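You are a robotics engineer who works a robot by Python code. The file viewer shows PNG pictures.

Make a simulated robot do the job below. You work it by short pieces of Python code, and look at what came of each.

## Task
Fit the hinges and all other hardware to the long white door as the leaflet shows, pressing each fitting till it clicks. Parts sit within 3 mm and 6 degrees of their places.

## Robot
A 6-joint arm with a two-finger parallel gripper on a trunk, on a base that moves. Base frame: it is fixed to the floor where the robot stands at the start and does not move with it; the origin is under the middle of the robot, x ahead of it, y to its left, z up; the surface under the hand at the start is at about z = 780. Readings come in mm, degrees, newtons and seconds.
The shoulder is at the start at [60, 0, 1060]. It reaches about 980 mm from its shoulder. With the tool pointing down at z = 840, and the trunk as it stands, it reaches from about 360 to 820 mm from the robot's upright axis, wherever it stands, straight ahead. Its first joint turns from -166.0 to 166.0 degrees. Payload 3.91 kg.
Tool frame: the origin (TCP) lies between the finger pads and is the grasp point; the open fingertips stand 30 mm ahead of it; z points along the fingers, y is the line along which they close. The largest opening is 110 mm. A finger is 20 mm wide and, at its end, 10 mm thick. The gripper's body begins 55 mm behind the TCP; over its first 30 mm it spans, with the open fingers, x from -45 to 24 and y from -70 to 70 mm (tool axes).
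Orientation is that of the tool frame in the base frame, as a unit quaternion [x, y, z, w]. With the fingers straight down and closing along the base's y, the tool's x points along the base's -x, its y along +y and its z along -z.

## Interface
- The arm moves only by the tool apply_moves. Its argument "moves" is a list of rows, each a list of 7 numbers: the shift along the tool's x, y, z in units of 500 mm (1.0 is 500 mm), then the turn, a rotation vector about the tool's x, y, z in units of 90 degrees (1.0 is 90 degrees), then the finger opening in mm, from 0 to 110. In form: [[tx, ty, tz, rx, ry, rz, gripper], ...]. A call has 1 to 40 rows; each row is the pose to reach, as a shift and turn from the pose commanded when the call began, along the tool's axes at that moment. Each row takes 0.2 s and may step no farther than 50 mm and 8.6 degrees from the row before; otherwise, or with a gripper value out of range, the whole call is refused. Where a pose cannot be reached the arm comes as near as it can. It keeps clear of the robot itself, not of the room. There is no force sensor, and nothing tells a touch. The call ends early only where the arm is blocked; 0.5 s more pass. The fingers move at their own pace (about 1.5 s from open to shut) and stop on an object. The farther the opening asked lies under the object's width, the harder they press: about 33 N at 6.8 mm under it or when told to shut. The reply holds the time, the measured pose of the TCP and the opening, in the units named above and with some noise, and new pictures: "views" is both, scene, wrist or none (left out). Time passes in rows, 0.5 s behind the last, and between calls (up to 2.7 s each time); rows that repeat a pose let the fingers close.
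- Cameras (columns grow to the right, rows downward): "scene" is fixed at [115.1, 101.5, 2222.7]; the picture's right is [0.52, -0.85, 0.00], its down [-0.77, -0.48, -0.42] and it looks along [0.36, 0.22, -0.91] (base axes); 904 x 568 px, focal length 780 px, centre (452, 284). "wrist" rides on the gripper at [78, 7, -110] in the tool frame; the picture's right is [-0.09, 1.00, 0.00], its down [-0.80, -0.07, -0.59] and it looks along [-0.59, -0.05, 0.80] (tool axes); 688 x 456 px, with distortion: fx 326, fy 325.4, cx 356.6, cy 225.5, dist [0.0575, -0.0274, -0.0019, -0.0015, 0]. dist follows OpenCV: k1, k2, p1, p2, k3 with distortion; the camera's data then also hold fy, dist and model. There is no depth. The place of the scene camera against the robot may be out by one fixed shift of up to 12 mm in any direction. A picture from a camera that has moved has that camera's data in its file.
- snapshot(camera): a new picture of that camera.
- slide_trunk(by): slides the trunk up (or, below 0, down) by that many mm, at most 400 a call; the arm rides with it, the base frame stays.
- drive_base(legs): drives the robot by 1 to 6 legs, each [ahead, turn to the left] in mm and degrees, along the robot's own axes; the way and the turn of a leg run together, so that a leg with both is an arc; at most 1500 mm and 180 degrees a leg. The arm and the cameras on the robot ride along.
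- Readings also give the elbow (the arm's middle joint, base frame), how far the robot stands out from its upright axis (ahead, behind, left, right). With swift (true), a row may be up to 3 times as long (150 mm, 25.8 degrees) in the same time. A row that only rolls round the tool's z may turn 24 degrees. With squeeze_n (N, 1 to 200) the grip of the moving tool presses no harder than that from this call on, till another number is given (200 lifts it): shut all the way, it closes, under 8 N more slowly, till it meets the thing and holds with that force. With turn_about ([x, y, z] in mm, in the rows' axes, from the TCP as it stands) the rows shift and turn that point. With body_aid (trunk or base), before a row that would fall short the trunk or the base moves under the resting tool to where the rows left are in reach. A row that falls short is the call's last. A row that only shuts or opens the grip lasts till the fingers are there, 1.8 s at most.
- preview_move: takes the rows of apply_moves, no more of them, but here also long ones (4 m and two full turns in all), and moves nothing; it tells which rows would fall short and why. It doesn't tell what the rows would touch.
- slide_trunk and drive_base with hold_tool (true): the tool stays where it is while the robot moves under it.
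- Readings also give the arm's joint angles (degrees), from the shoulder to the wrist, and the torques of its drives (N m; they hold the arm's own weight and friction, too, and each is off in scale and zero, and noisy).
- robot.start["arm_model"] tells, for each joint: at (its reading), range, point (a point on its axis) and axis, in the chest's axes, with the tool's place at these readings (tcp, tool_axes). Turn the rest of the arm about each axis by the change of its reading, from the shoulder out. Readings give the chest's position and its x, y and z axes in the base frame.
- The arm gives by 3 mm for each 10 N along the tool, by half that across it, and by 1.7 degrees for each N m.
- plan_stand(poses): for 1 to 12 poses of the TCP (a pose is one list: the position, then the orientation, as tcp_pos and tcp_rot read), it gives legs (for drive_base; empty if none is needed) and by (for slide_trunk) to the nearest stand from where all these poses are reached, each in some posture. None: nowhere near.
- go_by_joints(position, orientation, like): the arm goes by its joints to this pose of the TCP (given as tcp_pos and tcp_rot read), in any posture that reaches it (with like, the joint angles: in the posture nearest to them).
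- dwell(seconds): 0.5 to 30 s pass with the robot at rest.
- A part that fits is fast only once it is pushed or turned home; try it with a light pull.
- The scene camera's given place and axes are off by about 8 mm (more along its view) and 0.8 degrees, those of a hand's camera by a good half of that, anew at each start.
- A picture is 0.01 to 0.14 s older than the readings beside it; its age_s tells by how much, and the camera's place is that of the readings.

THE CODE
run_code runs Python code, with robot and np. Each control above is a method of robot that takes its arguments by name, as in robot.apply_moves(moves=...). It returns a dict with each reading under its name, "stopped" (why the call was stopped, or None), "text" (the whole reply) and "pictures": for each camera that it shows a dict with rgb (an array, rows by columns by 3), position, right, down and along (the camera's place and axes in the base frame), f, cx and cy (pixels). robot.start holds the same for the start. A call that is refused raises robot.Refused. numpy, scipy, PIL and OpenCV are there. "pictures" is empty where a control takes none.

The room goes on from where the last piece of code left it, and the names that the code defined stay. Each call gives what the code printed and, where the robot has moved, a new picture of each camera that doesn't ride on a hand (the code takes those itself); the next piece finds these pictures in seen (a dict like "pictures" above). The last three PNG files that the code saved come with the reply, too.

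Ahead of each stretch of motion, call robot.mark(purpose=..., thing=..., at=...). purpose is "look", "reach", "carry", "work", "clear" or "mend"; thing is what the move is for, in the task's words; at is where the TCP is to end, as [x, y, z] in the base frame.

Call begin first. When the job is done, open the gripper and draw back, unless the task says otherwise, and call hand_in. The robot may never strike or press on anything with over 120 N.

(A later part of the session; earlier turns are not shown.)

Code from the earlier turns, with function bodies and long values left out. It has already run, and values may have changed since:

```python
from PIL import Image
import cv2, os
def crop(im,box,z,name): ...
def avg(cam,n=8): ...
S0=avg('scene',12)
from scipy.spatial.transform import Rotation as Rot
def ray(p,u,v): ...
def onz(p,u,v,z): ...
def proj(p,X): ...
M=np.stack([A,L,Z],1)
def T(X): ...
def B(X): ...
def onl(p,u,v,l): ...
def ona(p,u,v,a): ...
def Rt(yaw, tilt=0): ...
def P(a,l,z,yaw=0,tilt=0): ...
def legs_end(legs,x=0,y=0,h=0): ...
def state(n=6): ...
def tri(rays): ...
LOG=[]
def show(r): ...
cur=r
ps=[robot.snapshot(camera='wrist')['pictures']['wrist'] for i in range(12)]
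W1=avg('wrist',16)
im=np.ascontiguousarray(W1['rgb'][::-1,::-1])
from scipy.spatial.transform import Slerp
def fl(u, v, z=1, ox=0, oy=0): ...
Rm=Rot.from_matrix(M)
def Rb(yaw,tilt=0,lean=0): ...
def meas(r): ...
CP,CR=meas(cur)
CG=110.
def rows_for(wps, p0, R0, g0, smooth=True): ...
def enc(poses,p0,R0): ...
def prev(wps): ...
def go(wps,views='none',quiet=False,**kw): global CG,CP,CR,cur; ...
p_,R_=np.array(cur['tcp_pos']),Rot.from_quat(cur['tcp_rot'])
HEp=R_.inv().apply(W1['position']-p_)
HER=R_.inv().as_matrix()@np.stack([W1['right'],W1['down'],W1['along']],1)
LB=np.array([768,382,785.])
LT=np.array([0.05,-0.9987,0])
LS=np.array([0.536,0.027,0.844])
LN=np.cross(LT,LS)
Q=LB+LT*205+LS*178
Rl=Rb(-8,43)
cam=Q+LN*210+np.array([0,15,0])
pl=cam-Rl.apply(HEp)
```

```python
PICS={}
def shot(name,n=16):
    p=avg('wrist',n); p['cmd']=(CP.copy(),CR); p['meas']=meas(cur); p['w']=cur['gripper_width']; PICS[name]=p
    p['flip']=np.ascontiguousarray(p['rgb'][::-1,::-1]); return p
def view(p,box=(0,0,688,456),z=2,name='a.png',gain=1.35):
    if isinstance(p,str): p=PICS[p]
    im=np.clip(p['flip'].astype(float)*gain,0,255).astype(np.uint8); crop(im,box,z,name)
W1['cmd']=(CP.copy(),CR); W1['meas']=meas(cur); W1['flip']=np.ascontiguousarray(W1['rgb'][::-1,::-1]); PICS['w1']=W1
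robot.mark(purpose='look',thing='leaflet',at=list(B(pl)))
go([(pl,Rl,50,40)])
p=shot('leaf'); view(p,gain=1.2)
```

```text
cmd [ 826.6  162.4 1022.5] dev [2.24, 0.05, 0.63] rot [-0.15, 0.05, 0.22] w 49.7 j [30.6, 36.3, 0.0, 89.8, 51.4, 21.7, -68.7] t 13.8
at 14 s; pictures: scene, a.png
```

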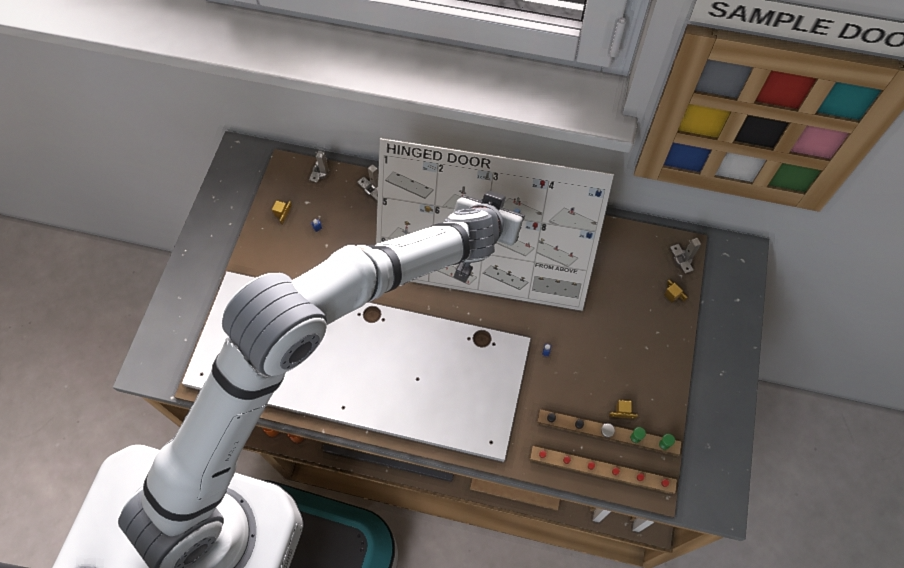

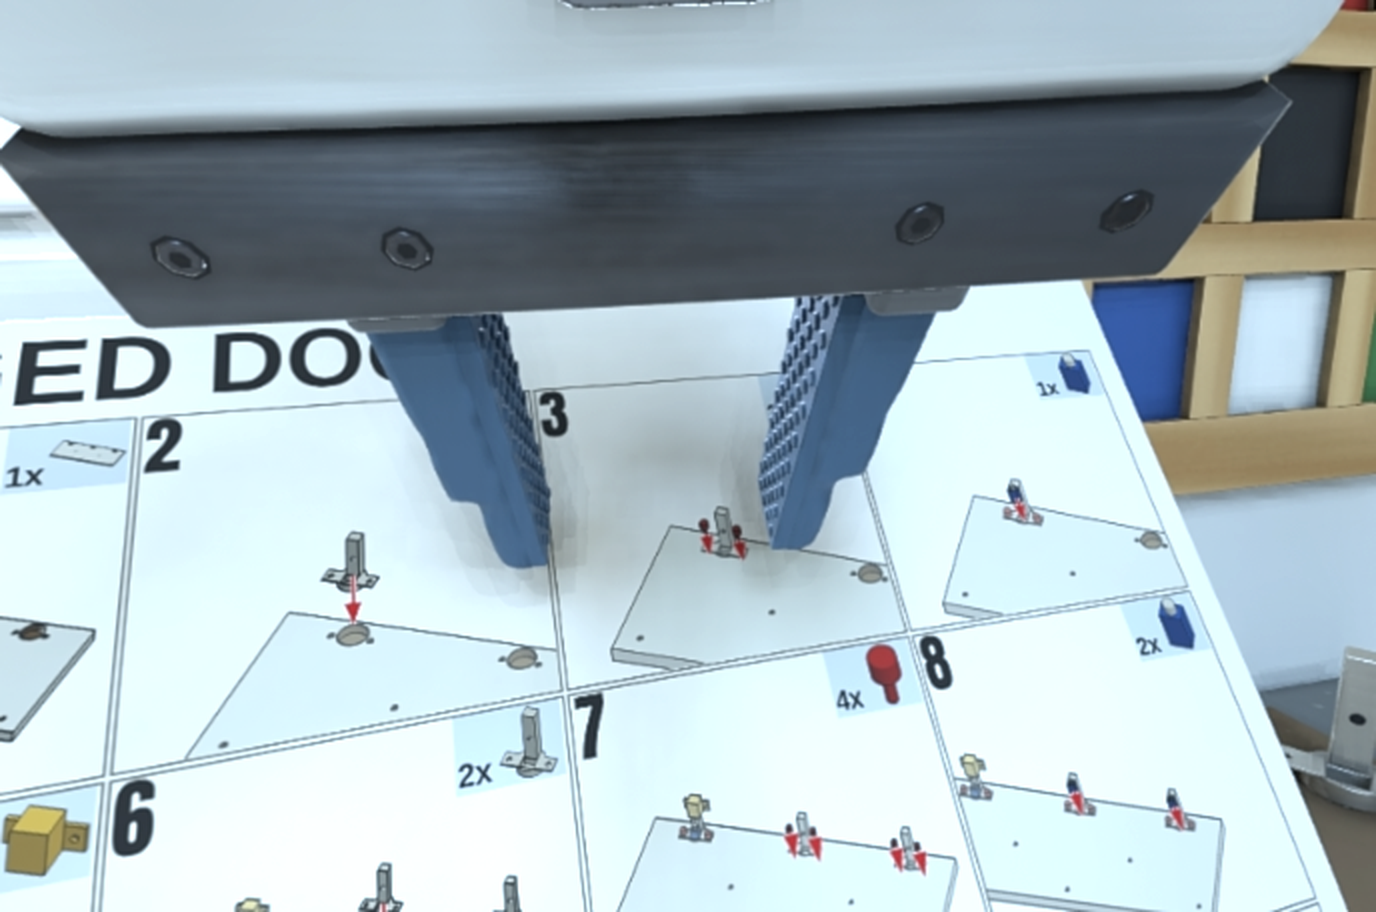

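```python
view(p,(460,160,620,430),5,'a.png',1.0); view(p,(140,245,400,340),6,'b.png',1.0); view(p,(200,310,490,456),5,'c.png',1.0)
```

```text
at 14 s; pictures: a.png, b.png, c.png
```

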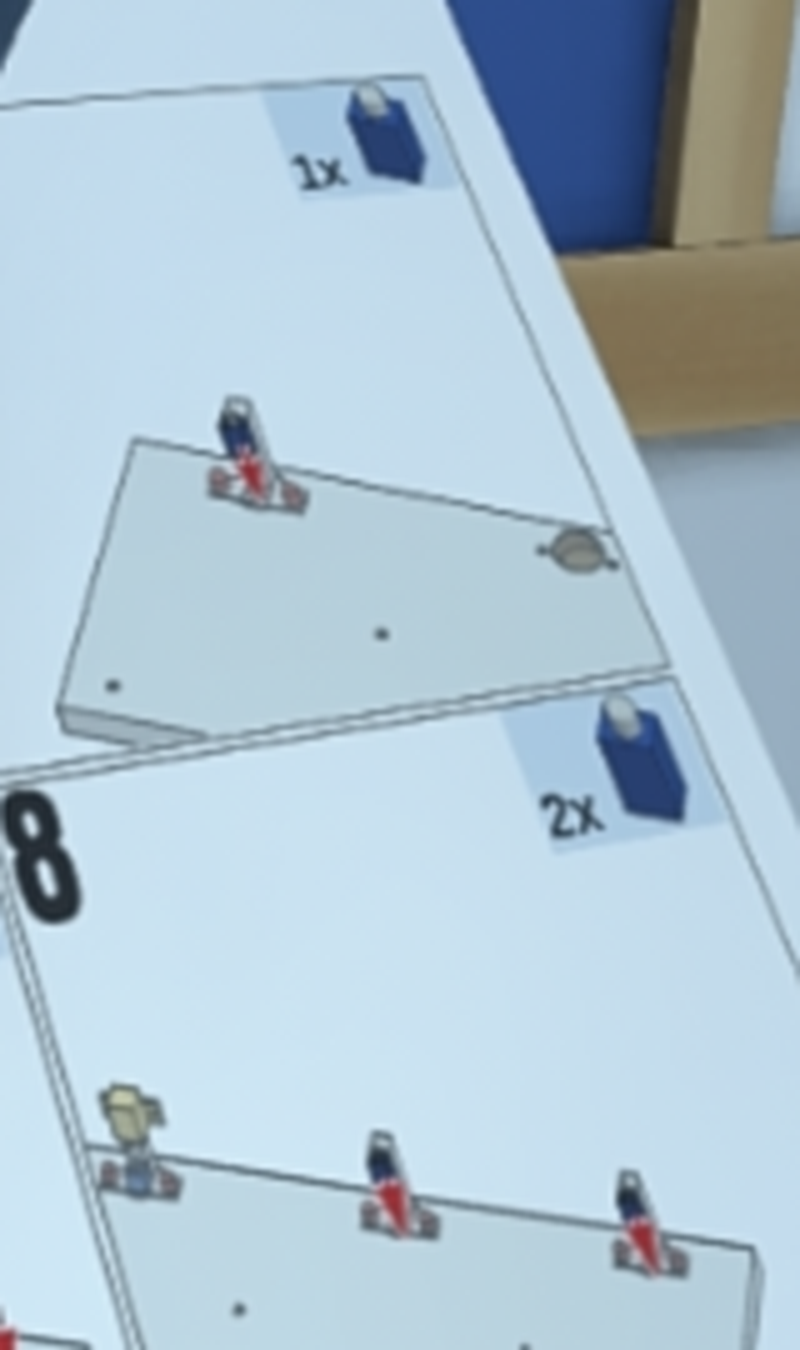

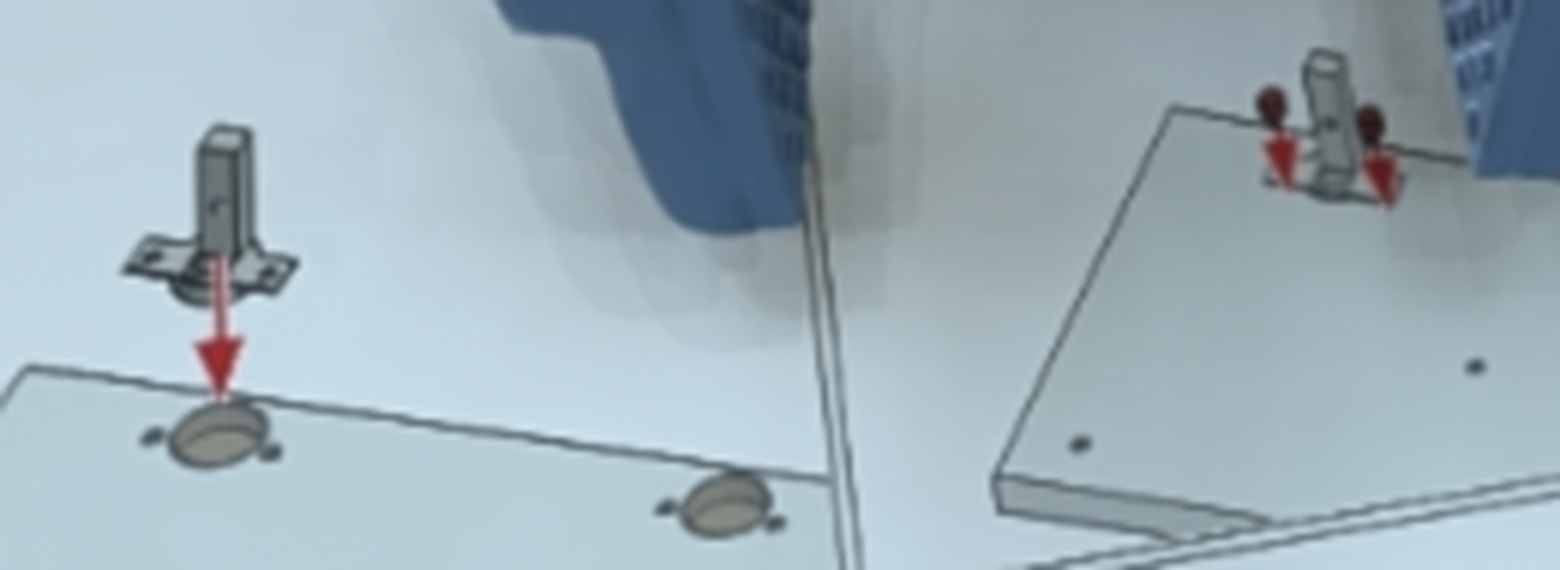

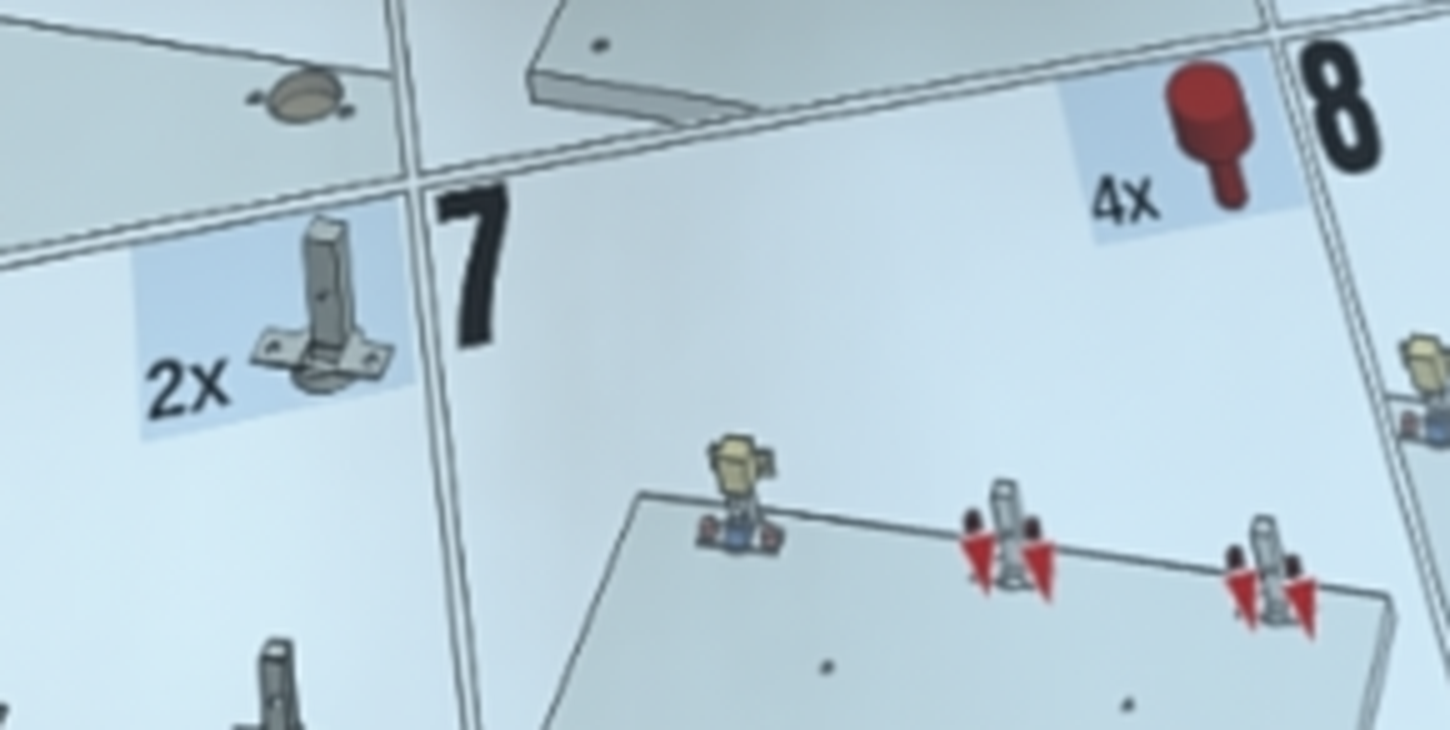

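```python
crop(S0['rgb'],(560,60,800,260),5,'a.png')
view('leaf',(0,40,120,200),6,'b.png',0.9)
view('leaf',(520,0,688,456),3,'c.png',1.0)
```

```text
at 14 s; pictures: a.png, b.png, c.png
```

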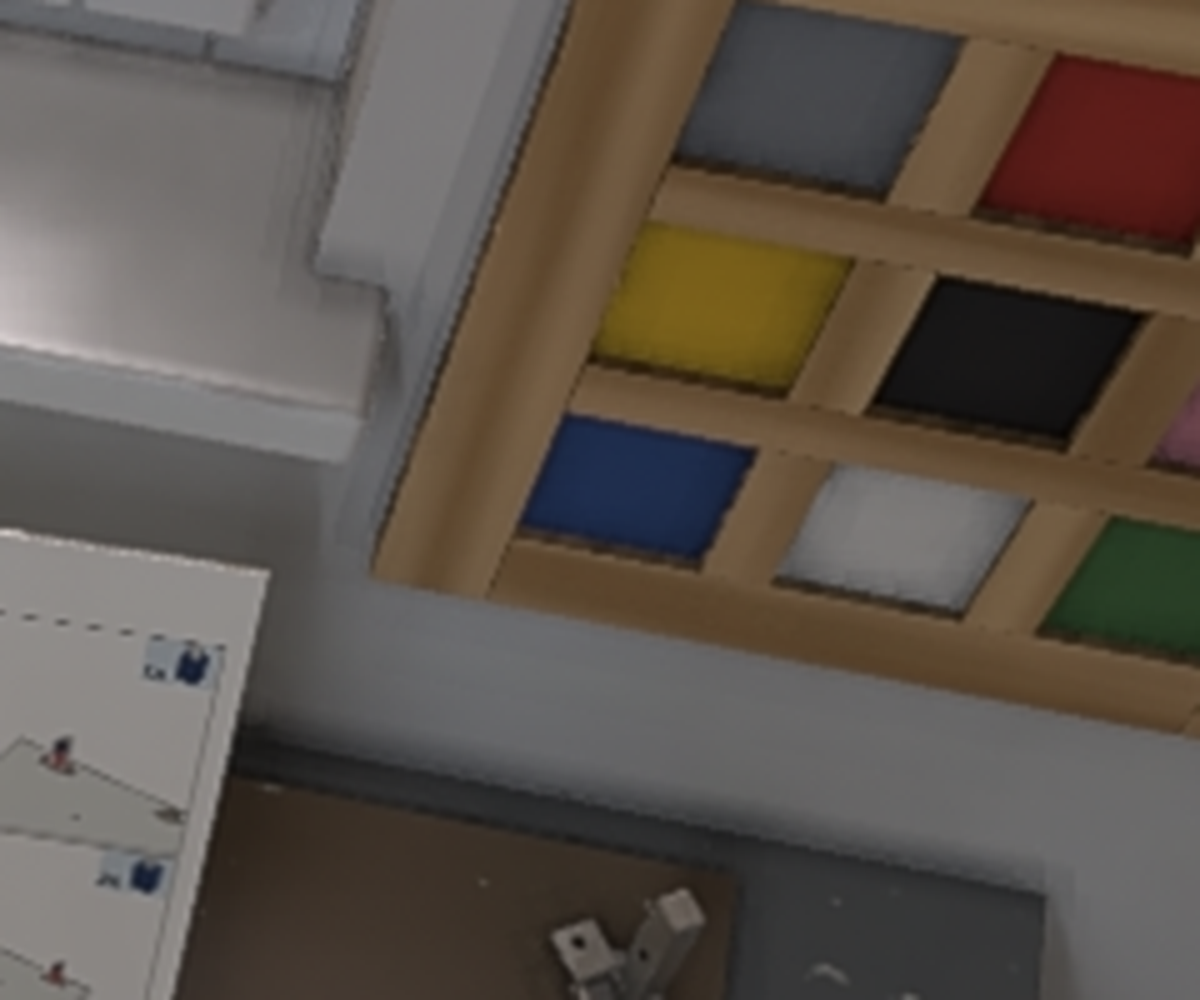

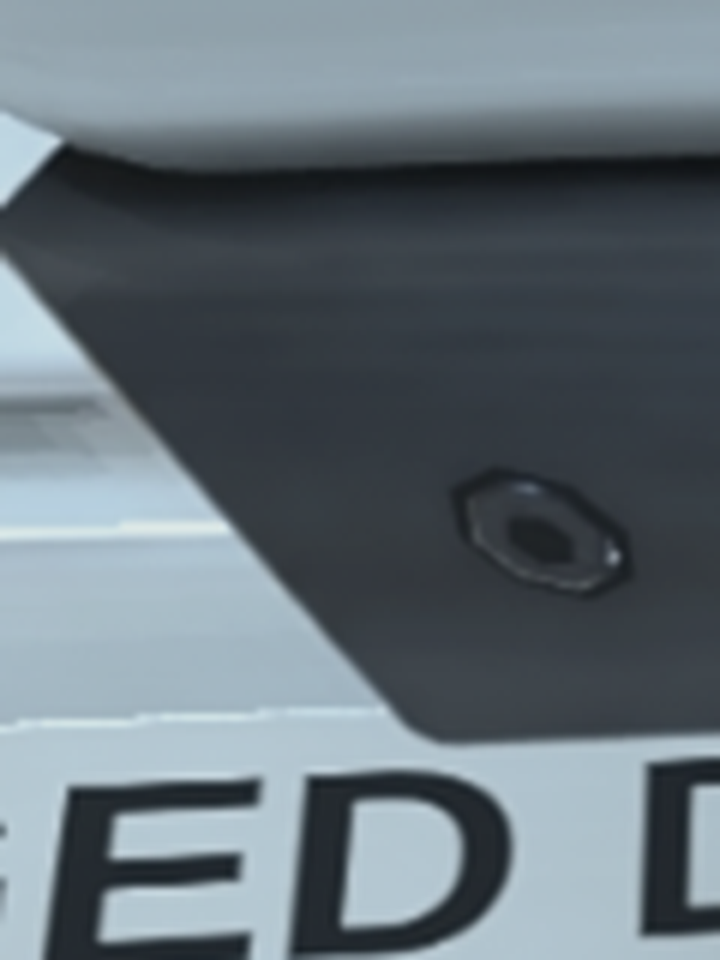

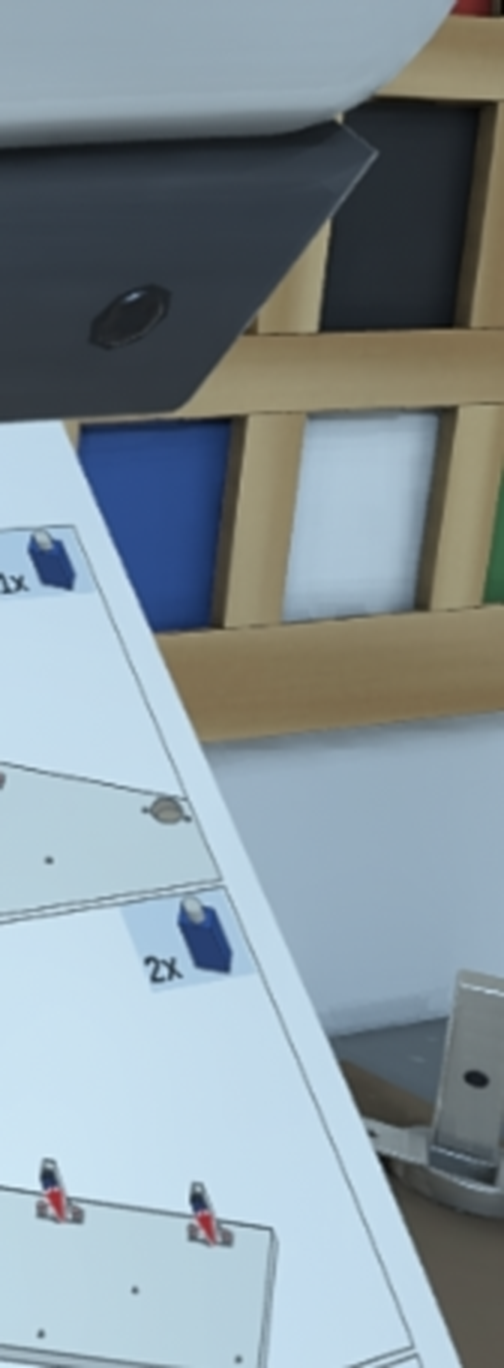

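```python
def sc(u,v,z,ox,oy): return ox+(u+.5)/z-.5, oy+(v+.5)/z-.5
p=PICS['leaf']
for s_,w_ in [((700,572),(224,628)),((772,584),(283,624)),((965,617),(428,611)),((1070,448),(468,328)),((757,448),(246,416))]:
    X,e=tri([ray(S0,*sc(*s_,5,560,60)),ray(p,*fl(*w_,3,520,0))]); print(T(X),e)
for a in (1000,1020,1040,1060,1080):
    print(a,'sill top edge scene',T(ona(S0,*sc(200,385,5,560,60),a)),'wrist',T(ona(p,*fl(100,532,6,0,40),a)),'wall foot of sill',T(ona(S0,*sc(350,278,5,560,60),a+50)))
```

```text
[1028.7 -204.8  981.2] [3.32, 3.32]
[1028.9 -232.1  981. ] [2.51, 2.51]
[1029.6 -303.9  981.4] [1.42, 1.42]
[1026.  -300.7 1094.8] [1.39, 1.39]
[1025.7 -201.4 1064.3] [2.93, 2.93]
1000 sill top edge scene [1000.    -6.  1069.5] wrist [1000.   364.5 1091.9] wall foot of sill [1050.   -50.5 1080.5]
1020 sill top edge scene [1020.    -7.6 1042.6] wrist [1020.   376.3 1094.6] wall foot of sill [1070.   -53.  1055.3]
1040 sill top edge scene [1040.    -9.1 1015.8] wrist [1040.   388.  1097.4] wall foot of sill [1090.   -55.4 1030.2]
1060 sill top edge scene [1060.   -10.7  988.9] wrist [1060.   399.8 1100.1] wall foot of sill [1110.   -57.8 1005.1]
1080 sill top edge scene [1080.   -12.2  962. ] wrist [1080.   411.5 1102.8] wall foot of sill [1130.   -60.3  979.9]
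at 14 s; pictures: none, as the robot has not moved
```

```python
def fixG(k0=0,apply=True):
    # drift of my record of the commanded pose against the measured poses in free air
    global CP,CR
    Ls=LOG[k0:]
    dr=Rot.concatenate([l[3]*l[1].inv() for l in Ls]).mean()
    dp=np.mean([l[2]-l[0] for l in Ls],0)
    return dp,dr.as_rotvec(degrees=True)
wps=[((815,470,1005),Rb(-8,30),50,45),((880,580,950),Rb(-8,25),50,35)]
prev(wps)
robot.mark(purpose='reach',thing='hinge',at=list(B([880,580,950])))
go(wps)
p=shot('hA1'); view(p)
```

```text
11 every row is in reach
cmd [880. 580. 950.] dev [1.47, 3.26, 0.1] rot [-0.13, 0.09, -0.0] w 49.7 j [-11.2, 41.1, 0.0, 87.3, -15.0, 28.4, 28.3] t 16.6
at 17 s; pictures: scene, a.png
```

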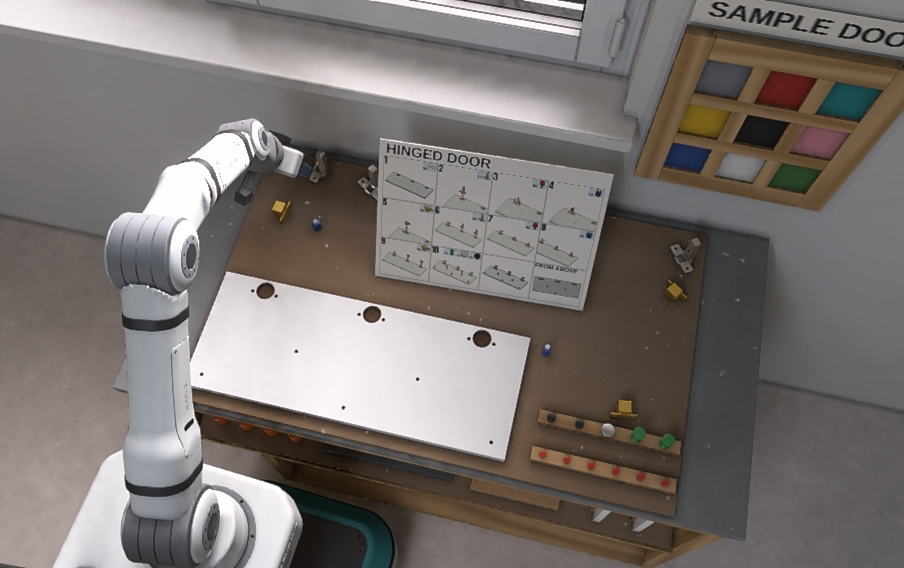

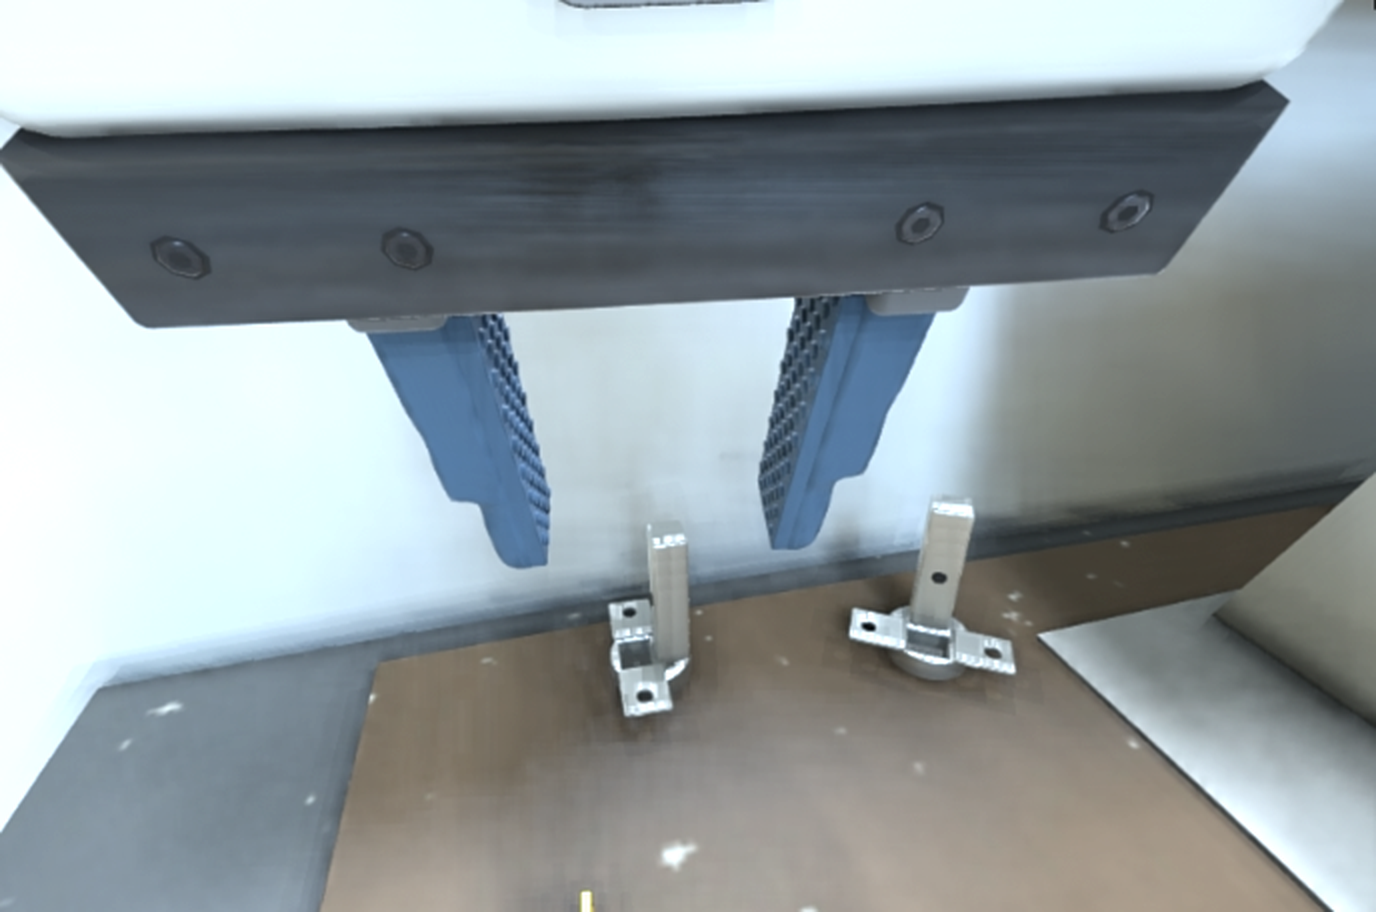

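```python
for i in range(3):
    r=robot.dwell(seconds=0.5); mp,mR=meas(r)
    print(np.round(mp-CP,2).tolist(),np.round((mR*CR.inv()).as_rotvec(degrees=True),2).tolist(),r['chest position'],r['robot x, y, heading'],r['joint angles'],r['joint torques'])
cur=r
p=shot('hA1',24)
view(p,(285,250,365,370),10,'a.png',0.95); view(p,(415,240,520,350),10,'b.png',0.95)
```

```text
[0.53, 1.05, -0.5] [-0.13, 0.09, -0.0] [-26.9, 524.2, 1060.6] [-24.0, 525.0, 15.7] [-11.2, 41.1, 0.0, 87.4, -15.1, 28.3, 28.4] [1.0, -25.85, -0.88, -9.36, -0.09, -0.43, 0.29]
[0.53, 1.05, -0.4] [-0.13, 0.09, -0.0] [-26.9, 524.2, 1060.6] [-24.0, 525.0, 15.7] [-11.2, 41.1, 0.0, 87.4, -15.1, 28.3, 28.4] [0.45, -25.53, -0.6, -9.71, -0.22, -0.4, 0.24]
[0.53, 1.05, -0.4] [-0.13, 0.09, -0.0] [-26.9, 524.2, 1060.6] [-24.0, 525.0, 15.7] [-11.2, 41.1, 0.0, 87.4, -15.1, 28.3, 28.4] [0.11, -25.14, -1.37, -9.16, -0.12, -0.45, 0.21]
at 18 s; pictures: scene, a.png, b.png
```

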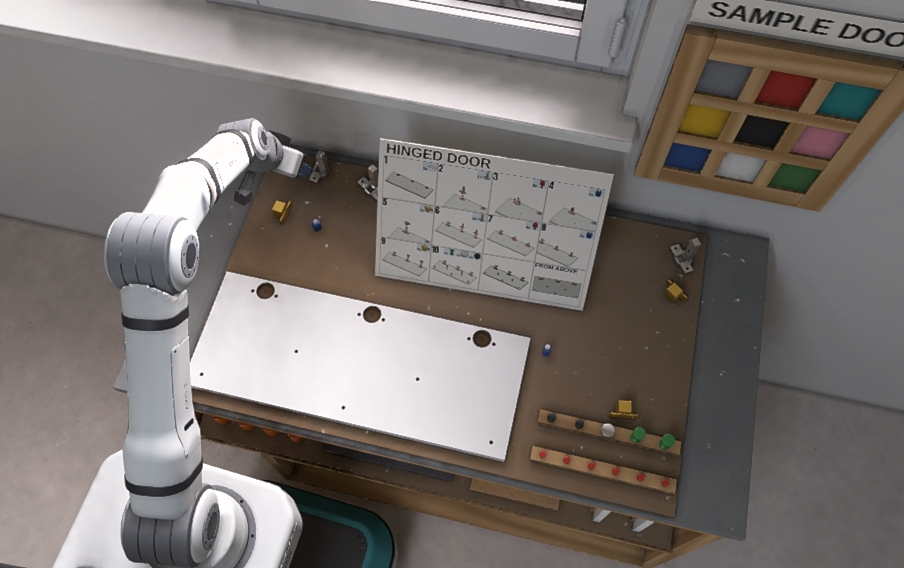

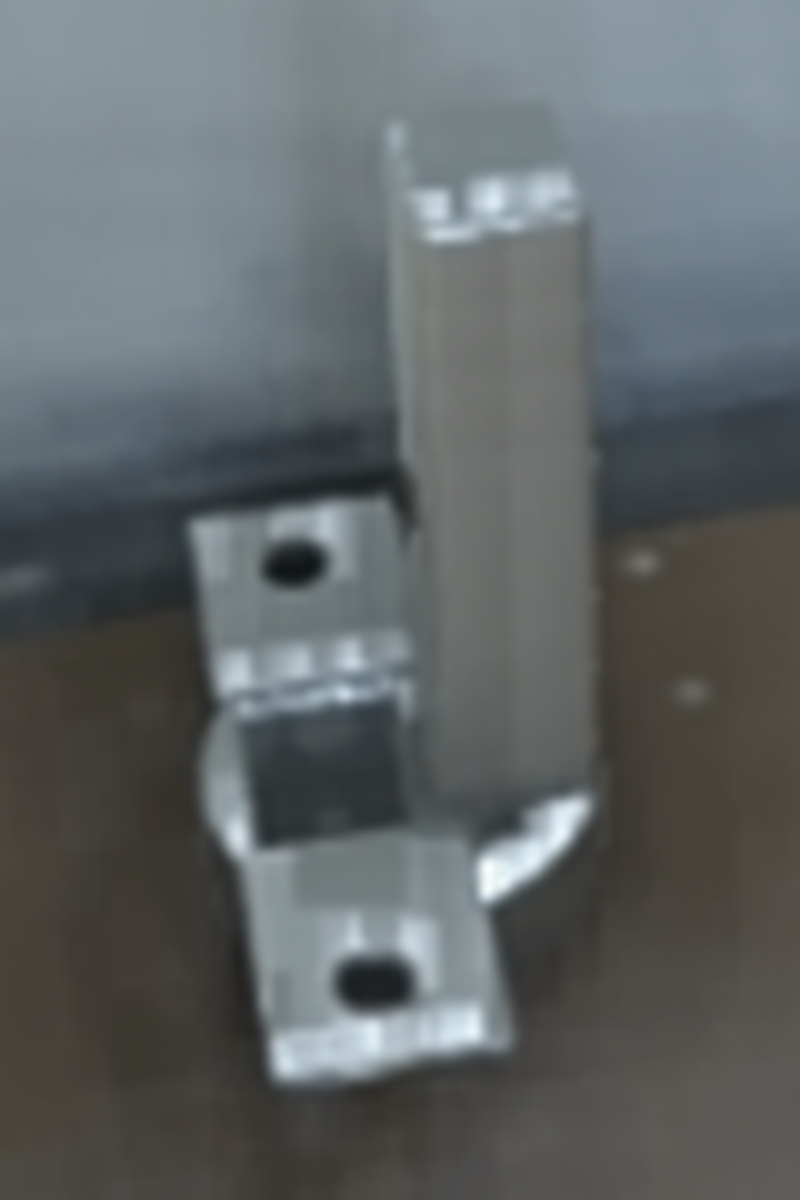

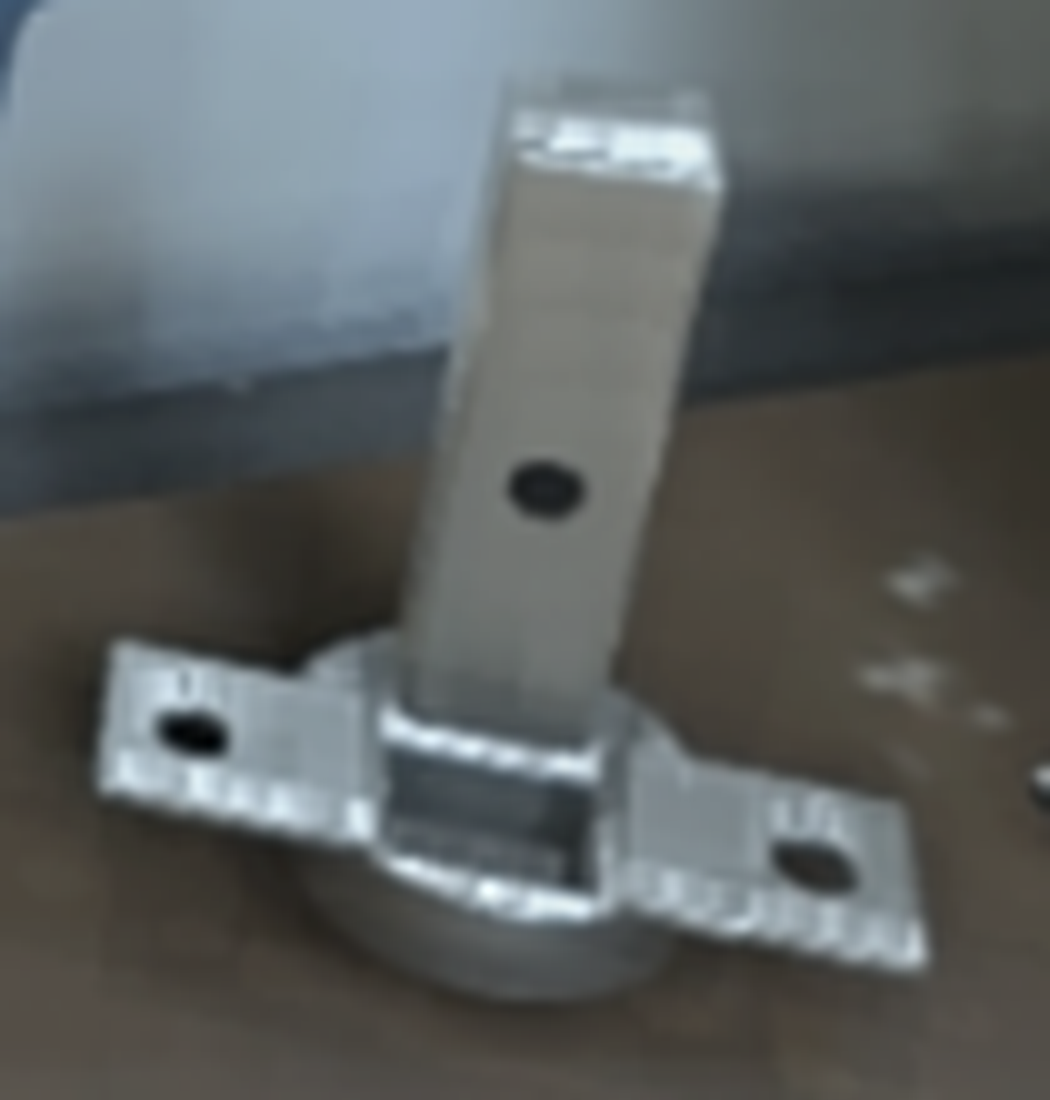

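```python
KK=np.array([[326.0,0,356.6],[0,325.4,225.5],[0,0,1]]); DD=np.array([0.0575,-0.0274,-0.0019,-0.0015,0])
HER=Rot.from_matrix(HER) if not isinstance(HER,Rot) else HER
HE0=(HEp.copy(),HER)
HE=[HEp.copy(),HER]
def cam(p,he=None):
    he=he or HE
    if isinstance(p,str): p=PICS[p]
    t,R=p['meas']; Rc=(R*he[1]).as_matrix()
    return dict(position=t+R.apply(he[0]),right=Rc[:,0],down=Rc[:,1],along=Rc[:,2],f=326.0,fy=325.4,cx=356.6,cy=225.5,dist=DD)
def toolcam(he=None):
    return cam({'meas':(np.zeros(3),Rot.identity())},he)
# all pixel coordinates from here on are those of the flipped picture
def wray(p,u,v,he=None): return ray(cam(p,he),687-u,455-v)
def wz(p,u,v,z): 
    o,d=wray(p,u,v); return o+d*(z-o[2])/d[2]
def wproj(p,X,he=None): return np.array([687,455])-proj(cam(p,he),X)
def tproj(X,he=None): return np.array([687,455])-proj(toolcam(he),X)
def blob(p,u,v,r=6,sign=-1,frac=0.5,ch=None):
    if isinstance(p,str): p=PICS[p]
    im=p['flip'] if 'flip' in p else p['rgb']
    g=im.astype(float).mean(2) if ch is None else im.astype(float)@np.array(ch,float)
    for it in range(2):
        ui,vi=int(round(u)),int(round(v)); x0,y0=max(ui-r,0),max(vi-r,0)
        w=g[y0:vi+r+1,x0:ui+r+1]*sign
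        w=cv2.resize(w,None,fx=4,fy=4,interpolation=cv2.INTER_CUBIC)
        edge=np.median(np.concatenate([w[0],w[-1],w[:,0],w[:,-1]]))
        cy,cx=int((v-y0+.5)*4),int((u-x0+.5)*4); q=max(4,r*2)
        pk=w[max(cy-q,0):cy+q,max(cx-q,0):cx+q].max()
        m=(w>edge+(pk-edge)*frac).astype(np.uint8)
        n,lab,st,ce=cv2.connectedComponentsWithStats(m)
        k=1+np.argmin([np.hypot(c[0]-cx,c[1]-cy)-np.sqrt(s[4]/np.pi) for c,s in zip(ce[1:],st[1:])])
        u,v=x0+(ce[k][0]+.5)/4-.5,y0+(ce[k][1]+.5)/4-.5
    return np.array([u,v])
OBS={}
def ob(name,pic,uv): OBS.setdefault(name,{})[pic]=np.array(uv,float)
ob('A_near','w1',blob('w1',186.6,173.4,3)); ob('A_near','hA1',blob('hA1',322,347.8,6))
ob('A_far','hA1',blob('hA1',314,305.8,5))
ob('B_l','w1',blob('w1',252.7,161.5,3)); ob('B_l','hA1',blob('hA1',433.8,312.8,5))
ob('B_r','w1',blob('w1',279,170,3)); ob('B_r','hA1',blob('hA1',496,326,6))
ob('sp1','w1',blob('w1',235.5,185,4,1)); ob('sp1','hA1',blob('hA1',420,365,5,1))
ob('sp2','w1',blob('w1',248.3,193.5,4,1)); ob('sp2','hA1',blob('hA1',459,383.5,6,1))
ob('sp3','w1',blob('w1',187,204,5,1)); ob('sp3','hA1',blob('hA1',338,427,12,1))
for k,o in OBS.items():
    if len(o)>1: print(k,o,tri([wray(pc,*uv) for pc,uv in o.items()]))
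for w_,pic,nm in ((110.1,'w1','a.png'),(49.7,'hA1','b.png')):
    im=cv2.resize(PICS[pic]['flip'],None,fx=4,fy=4,interpolation=cv2.INTER_CUBIC)
    for s in (-1,1):
        q=tproj([[10,s*w_/2,-30],[10,s*w_/2,30],[-10,s*w_/2,30],[-10,s*w_/2,-30]])
        cv2.polylines(im,[np.round((q+.5)*4-.5).astype(np.int32)],True,(255,0,0),1)
    Image.fromarray(im[560:1240,600:2100]).save(nm)
```

```text
A_near {'w1': array([186.7, 173.3]), 'hA1': array([322. , 347.9])} (array([950.4, 577.9, 809.1]), [3.4, 3.4])
B_l {'w1': array([252.8, 161.6]), 'hA1': array([433.9, 313. ])} (array([965.2, 473.9, 808.8]), [3.47, 3.47])
B_r {'w1': array([278.9, 170.1]), 'hA1': array([496. , 326.3])} (array([939.2, 432.1, 808.8]), [3.63, 3.63])
sp1 {'w1': array([235.5, 185.2]), 'hA1': array([420.3, 365.1])} (array([927.3, 503.9, 795.8]), [3.47, 3.47])
sp2 {'w1': array([248.2, 193.7]), 'hA1': array([459.1, 383.4])} (array([906.2, 483.6, 795.8]), [3.38, 3.38])
sp3 {'w1': array([186.5, 204.3]), 'hA1': array([337.6, 427.4])} (array([896.8, 577.7, 794.5]), [4.09, 4.09])
at 18 s; pictures: a.png, b.png
```

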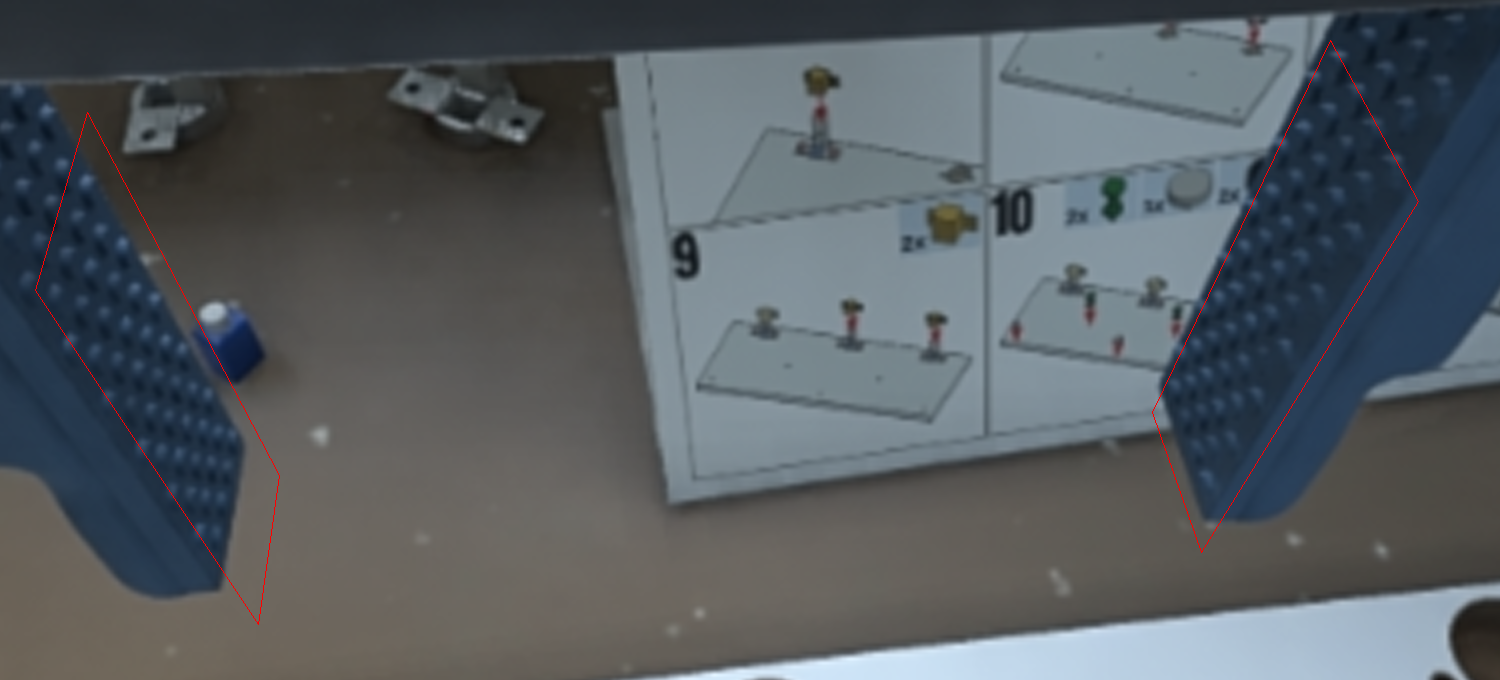

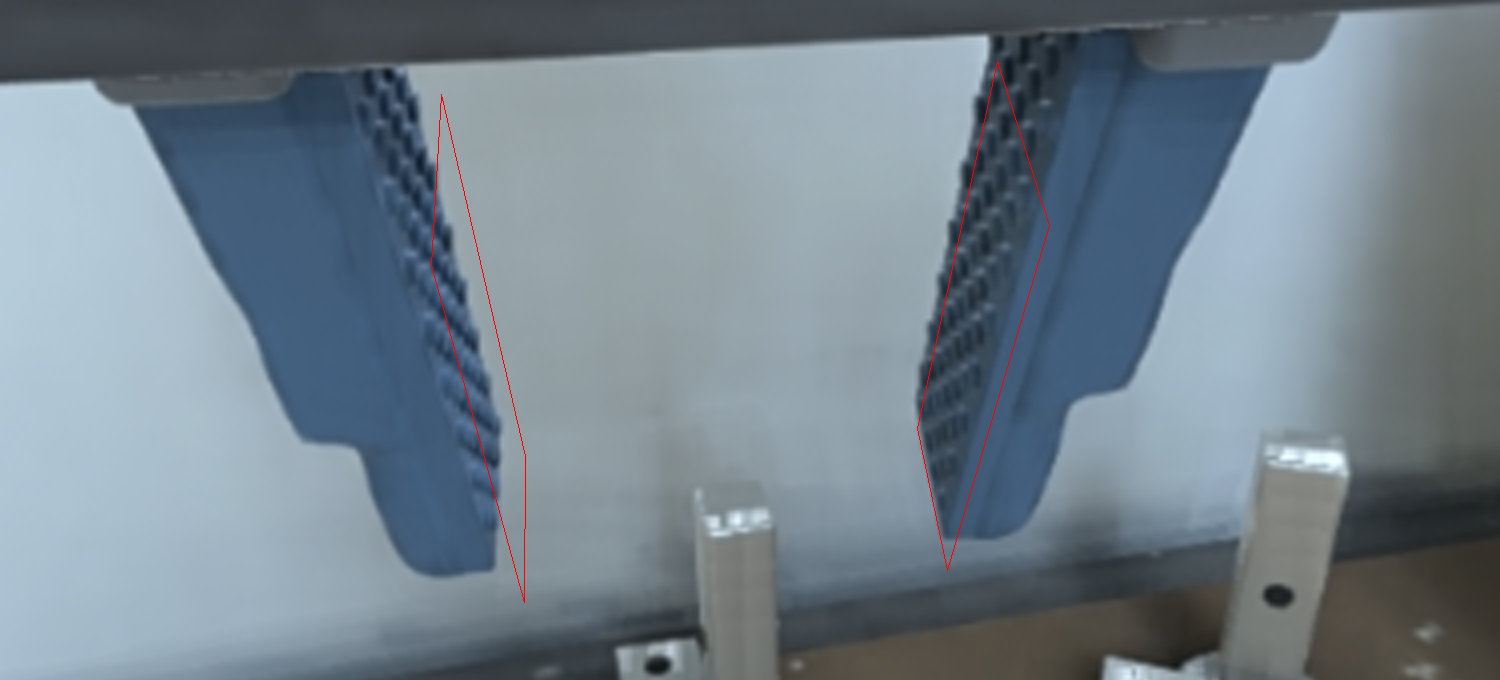

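```python
from scipy.optimize import least_squares
def c4(u,v): return np.array([150+(u+.5)/4-.5,140+(v+.5)/4-.5])
FING=[([10,55.05,30],c4(220,588)),([-10,55.05,30],c4(243,443)),([10,-55.05,30],c4(1205,517)),([-10,-55.05,30],c4(1161,383)),
      ([10,24.85,30],c4(493,567)),([-10,24.85,30],c4(500,427)),([10,-24.85,30],c4(944,537)),([-10,-24.85,30],c4(917,402))]
def he_of(x): return (HE0[0]+x[:3],Rot.from_rotvec(x[3:6],degrees=True)*HE0[1])
def fres(x):
    he=he_of(x)
    return np.concatenate([(tproj(X,he)[0]-uv)/0.7 for X,uv in FING]+[x[:3]/4,x[3:6]/0.5])
s=least_squares(fres,np.zeros(6)); print(np.round(s.x,2).tolist(),np.round(s.fun[:16]*.7,1).tolist())
he=he_of(s.x)
for k,o in OBS.items():
    if len(o)>1: print(k,tri([wray(pc,*uv,he) for pc,uv in o.items()]))
print(PICS['w1']['meas'][0],PICS['w1']['meas'][1].as_rotvec(degrees=True))
```

```text
[0.86, -2.1, 9.03, 0.05, -0.51, -0.32] [-0.4, 1.1, 0.5, -0.9, 0.7, 1.4, -0.9, -0.8, 1.2, 1.0, 0.6, -1.2, -0.5, 0.7, -1.3, -1.6]
A_near (array([949.8, 576.2, 806.5]), [2.38, 2.38])
B_l (array([966.8, 473.4, 804.8]), [2.6, 2.6])
B_r (array([941.9, 431.6, 804.1]), [2.67, 2.67])
sp1 (array([929.1, 503. , 791.6]), [2.36, 2.36])
sp2 (array([908.7, 482.6, 790.9]), [2.2, 2.2])
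sp3 (array([898.1, 575.9, 790.3]), [2.68, 2.68])
[ 620.8  387.7 1070.2] [  4.  179.9   0.2]
at 18 s; pictures: none, as the robot has not moved
```

```python
def fing_res(he,y):
    out=[]
    for X,uv in FING:
        X=np.array(X,float); X=X+np.array([np.sign(X[0])*y[0],np.sign(X[1])*y[1],y[2]])
        out.append((tproj(X,he)[0]-uv)/0.5)
    return np.concatenate(out+[y/np.array([1,1,1.5])])
s=least_squares(lambda x: np.concatenate([fing_res(he_of(x),x[6:]),x[:3]/4,x[3:6]/0.5]),np.zeros(9)); print(np.round(s.x,2).tolist(),np.round(s.fun[:16]*.5,1).tolist())
HE[:]=he_of(s.x)
for k,o in OBS.items():
    if len(o)>1: print(k,tri([wray(pc,*uv) for pc,uv in o.items()]))
def zc(u,v,z,ox,oy): return np.array([ox+(u+.5)/z-.5, oy+(v+.5)/z-.5])
def height(p,uv,xy):
    o,d=wray(p,*uv); t=(np.array(xy[:2])-o[:2])@d[:2]/(d[:2]@d[:2]); return o+t*d
for zf in (802,806):
    n=wz('hA1',*OBS['A_near']['hA1'],zf); f=wz('hA1',*OBS['A_far']['hA1'],zf)
    print(zf,n,f,np.linalg.norm(n-f),np.degrees(np.arctan2((f-n)[1],(f-n)[0])))
    bl=wz('hA1',*OBS['B_l']['hA1'],zf); br=wz('hA1',*OBS['B_r']['hA1'],zf); print('B',bl,br,np.linalg.norm(bl-br),np.degrees(np.arctan2((bl-br)[1],(bl-br)[0]))-90)
    c1=wz('hA1',*zc(592,797,10,285,250),zf); c2=wz('hA1',*zc(430,825,10,285,250),zf)
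    t1=height('hA1',zc(587,212,10,285,250),c1); print(c1,c2,t1)
    print([wz('hA1',*zc(u,v,10,285,250),t1[2]) for u,v in ((587,212),(420,240),(388,120),(555,100))])
    print('flange',[wz('hA1',*zc(u,v,10,285,250),zf) for u,v in ((190,520),(392,495),(273,1085),(513,1045))])
    print('pocket',[wz('hA1',*zc(u,v,10,285,250),zf) for u,v in ((238,718),(400,697),(257,850),(420,828))])
```

```text
[0.16, -2.0, 5.48, 0.06, 0.22, -0.32, -0.55, 0.75, -0.77] [-0.1, -0.1, 0.2, 0.3, 0.3, 0.4, -0.3, 0.4, 0.4, 0.0, -0.4, 0.0, 0.1, -0.4, -0.1, -0.6]
A_near (array([947.8, 576.8, 804.4]), [1.29, 1.29])
B_l (array([963.6, 473.5, 803.7]), [1.46, 1.46])
B_r (array([938.4, 431.6, 803.5]), [1.57, 1.57])
sp1 (array([926.1, 503.1, 790.4]), [1.33, 1.33])
sp2 (array([905.4, 482.6, 790.2]), [1.21, 1.21])
sp3 (array([895.9, 576.5, 788.3]), [1.85, 1.85])
802 [948.3 576.9 802. ] [997.2 575.2 802. ] 48.915104532105936 -2.04524087653079
B [963.3 473.3 802. ] [937.6 431.6 802. ] 48.959420023181174 -31.58650042114224
[963.1 555.4 802. ] [963.3 569.3 802. ] [963.1 555.  862.5]
[array([963.1, 555. , 862.5]), array([962.7, 568. , 862.5]), array([978.9, 567.3, 862.5]), array([978.3, 553.8, 862.5])]
flange [array([1005.7,  583.6,  802. ]), array([1004.4,  564.5,  802. ]), array([940.7, 586.3, 802. ]), array([940. , 567.6, 802. ])]
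pocket [array([979.3, 583.1, 802. ]), array([978.4, 568.9, 802. ]), array([964.1, 583.8, 802. ]), array([963.2, 570.2, 802. ])]
806 [944.8 577.4 806. ] [992.8 575.7 806. ] 47.97335656586382 -2.045240876530686
B [959.5 475.8 806. ] [934.3 434.9 806. ] 48.01681886396331 -31.58650042114227
[959.3 556.3 806. ] [959.6 569.9 806. ] [959.3 556.  865.3]
[array([959.3, 556. , 865.3]), array([959. , 568.7, 865.3]), array([974.8, 568. , 865.3]), array([974.2, 554.8, 865.3])]
flange [array([1001.1,  584. ,  806. ]), array([999.9, 565.2, 806. ]), array([937.4, 586.6, 806. ]), array([936.7, 568.2, 806. ])]
pocket [array([975.2, 583.5, 806. ]), array([974.3, 569.5, 806. ]), array([960.3, 584.2, 806. ]), array([959.4, 570.8, 806. ])]
at 18 s; pictures: none, as the robot has not moved
```

```python
def rows_for(wps,p0,R0,g0):
    # waypoints (pos,Rot,grip,speed mm/row[,blend mm]); rounded corners, eased start and end
    Ps=[np.array(p0,float)]+[np.array(w[0],float) for w in wps]; Rs=[R0]+[w[1] for w in wps]
    n=len(wps); ln=[np.linalg.norm(Ps[i+1]-Ps[i]) for i in range(n)]
    def at(i,t): return Ps[i]+(Ps[i+1]-Ps[i])*t, Rs[i]*Rot.from_rotvec((Rs[i].inv()*Rs[i+1]).as_rotvec()*t)
    bl=[0]+[min(wps[i][4] if len(wps[i])>4 else 35,0.45*ln[i],0.45*ln[i+1]) for i in range(n-1)]+[0]
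    fine=[]
    for i in range(n):
        t0=bl[i]/ln[i] if ln[i]>1e-6 else 0; t1=1-(bl[i+1]/ln[i] if ln[i]>1e-6 else 0)
        for t in np.linspace(t0,t1,40): fine.append(at(i,t)+(wps[i][2],wps[i][3]))
        if i<n-1 and bl[i+1]>0:
            t2=bl[i+1]/ln[i+1]
            for s in np.linspace(0,1,22)[1:-1]:
                (pa,Ra),(pb,Rb_)=at(i,t1+(1-t1)*s),at(i+1,t2*s)
                fine.append((pa+(pb-pa)*s,Ra*Rot.from_rotvec((Ra.inv()*Rb_).as_rotvec()*s),wps[i][2] if s<.5 else wps[i+1][2],wps[i][3]+(wps[i+1][3]-wps[i][3])*s))
    c=[0]
    for f0,f1 in zip(fine,fine[1:]):
        dr=(f0[1].inv()*f1[1]).magnitude()
        c.append(c[-1]+max(np.linalg.norm(f1[0]-f0[0])/min(f1[3],48),np.degrees(dr)/8.2,1e-7))
    c=np.array(c); tot=c[-1]
    if tot<0.01: return [(Ps[-1],Rs[-1],wps[-1][2])]
    if tot<=1: st=np.array([.7,.3]) if ln[-1]>3 else np.array([1.])
    else:
        k=int(np.ceil(max(tot-1.3,0))); st=np.array([.5]+[1]*k+[.55,.25])
    ts=np.cumsum(st)/st.sum()*tot
    sl=Slerp(c,Rot.concatenate([f[1] for f in fine])); PP=np.array([f[0] for f in fine])
    out=[]
    for t in ts:
        t=min(t,tot); j=min(np.searchsorted(c,t),len(c)-1)
        out.append((np.array([np.interp(t,c,PP[:,k]) for k in range(3)]),sl(t),fine[j][2]))
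    out[-1]=(Ps[-1],Rs[-1],wps[-1][2])
    return out
RA=Rb(-2,20); cross=np.array([966.8,561.9,848.]); gA=cross-RA.apply([0,0,12]); pre=gA-RA.apply([0,0,45])
print(gA,pre); prev([(pre,RA,40,25),(gA,RA,40,15)])
robot.mark(purpose='reach',thing='hinge',at=list(B(gA)))
go([(pre,RA,40,25)])
p=shot('hA2',24); view(p,gain=1.0)
```

```text
[962.7 562.  859.3] [947.3 562.6 901.6]
8 every row is in reach
cmd [947.3 562.6 901.6] dev [1.37, 1.32, -0.26] rot [-0.15, 0.25, 0.11] w 39.4 j [-7.8, 55.1, 0.0, 66.8, -4.2, 38.5, 10.1] t 19.7
at 20 s; pictures: scene, a.png
```

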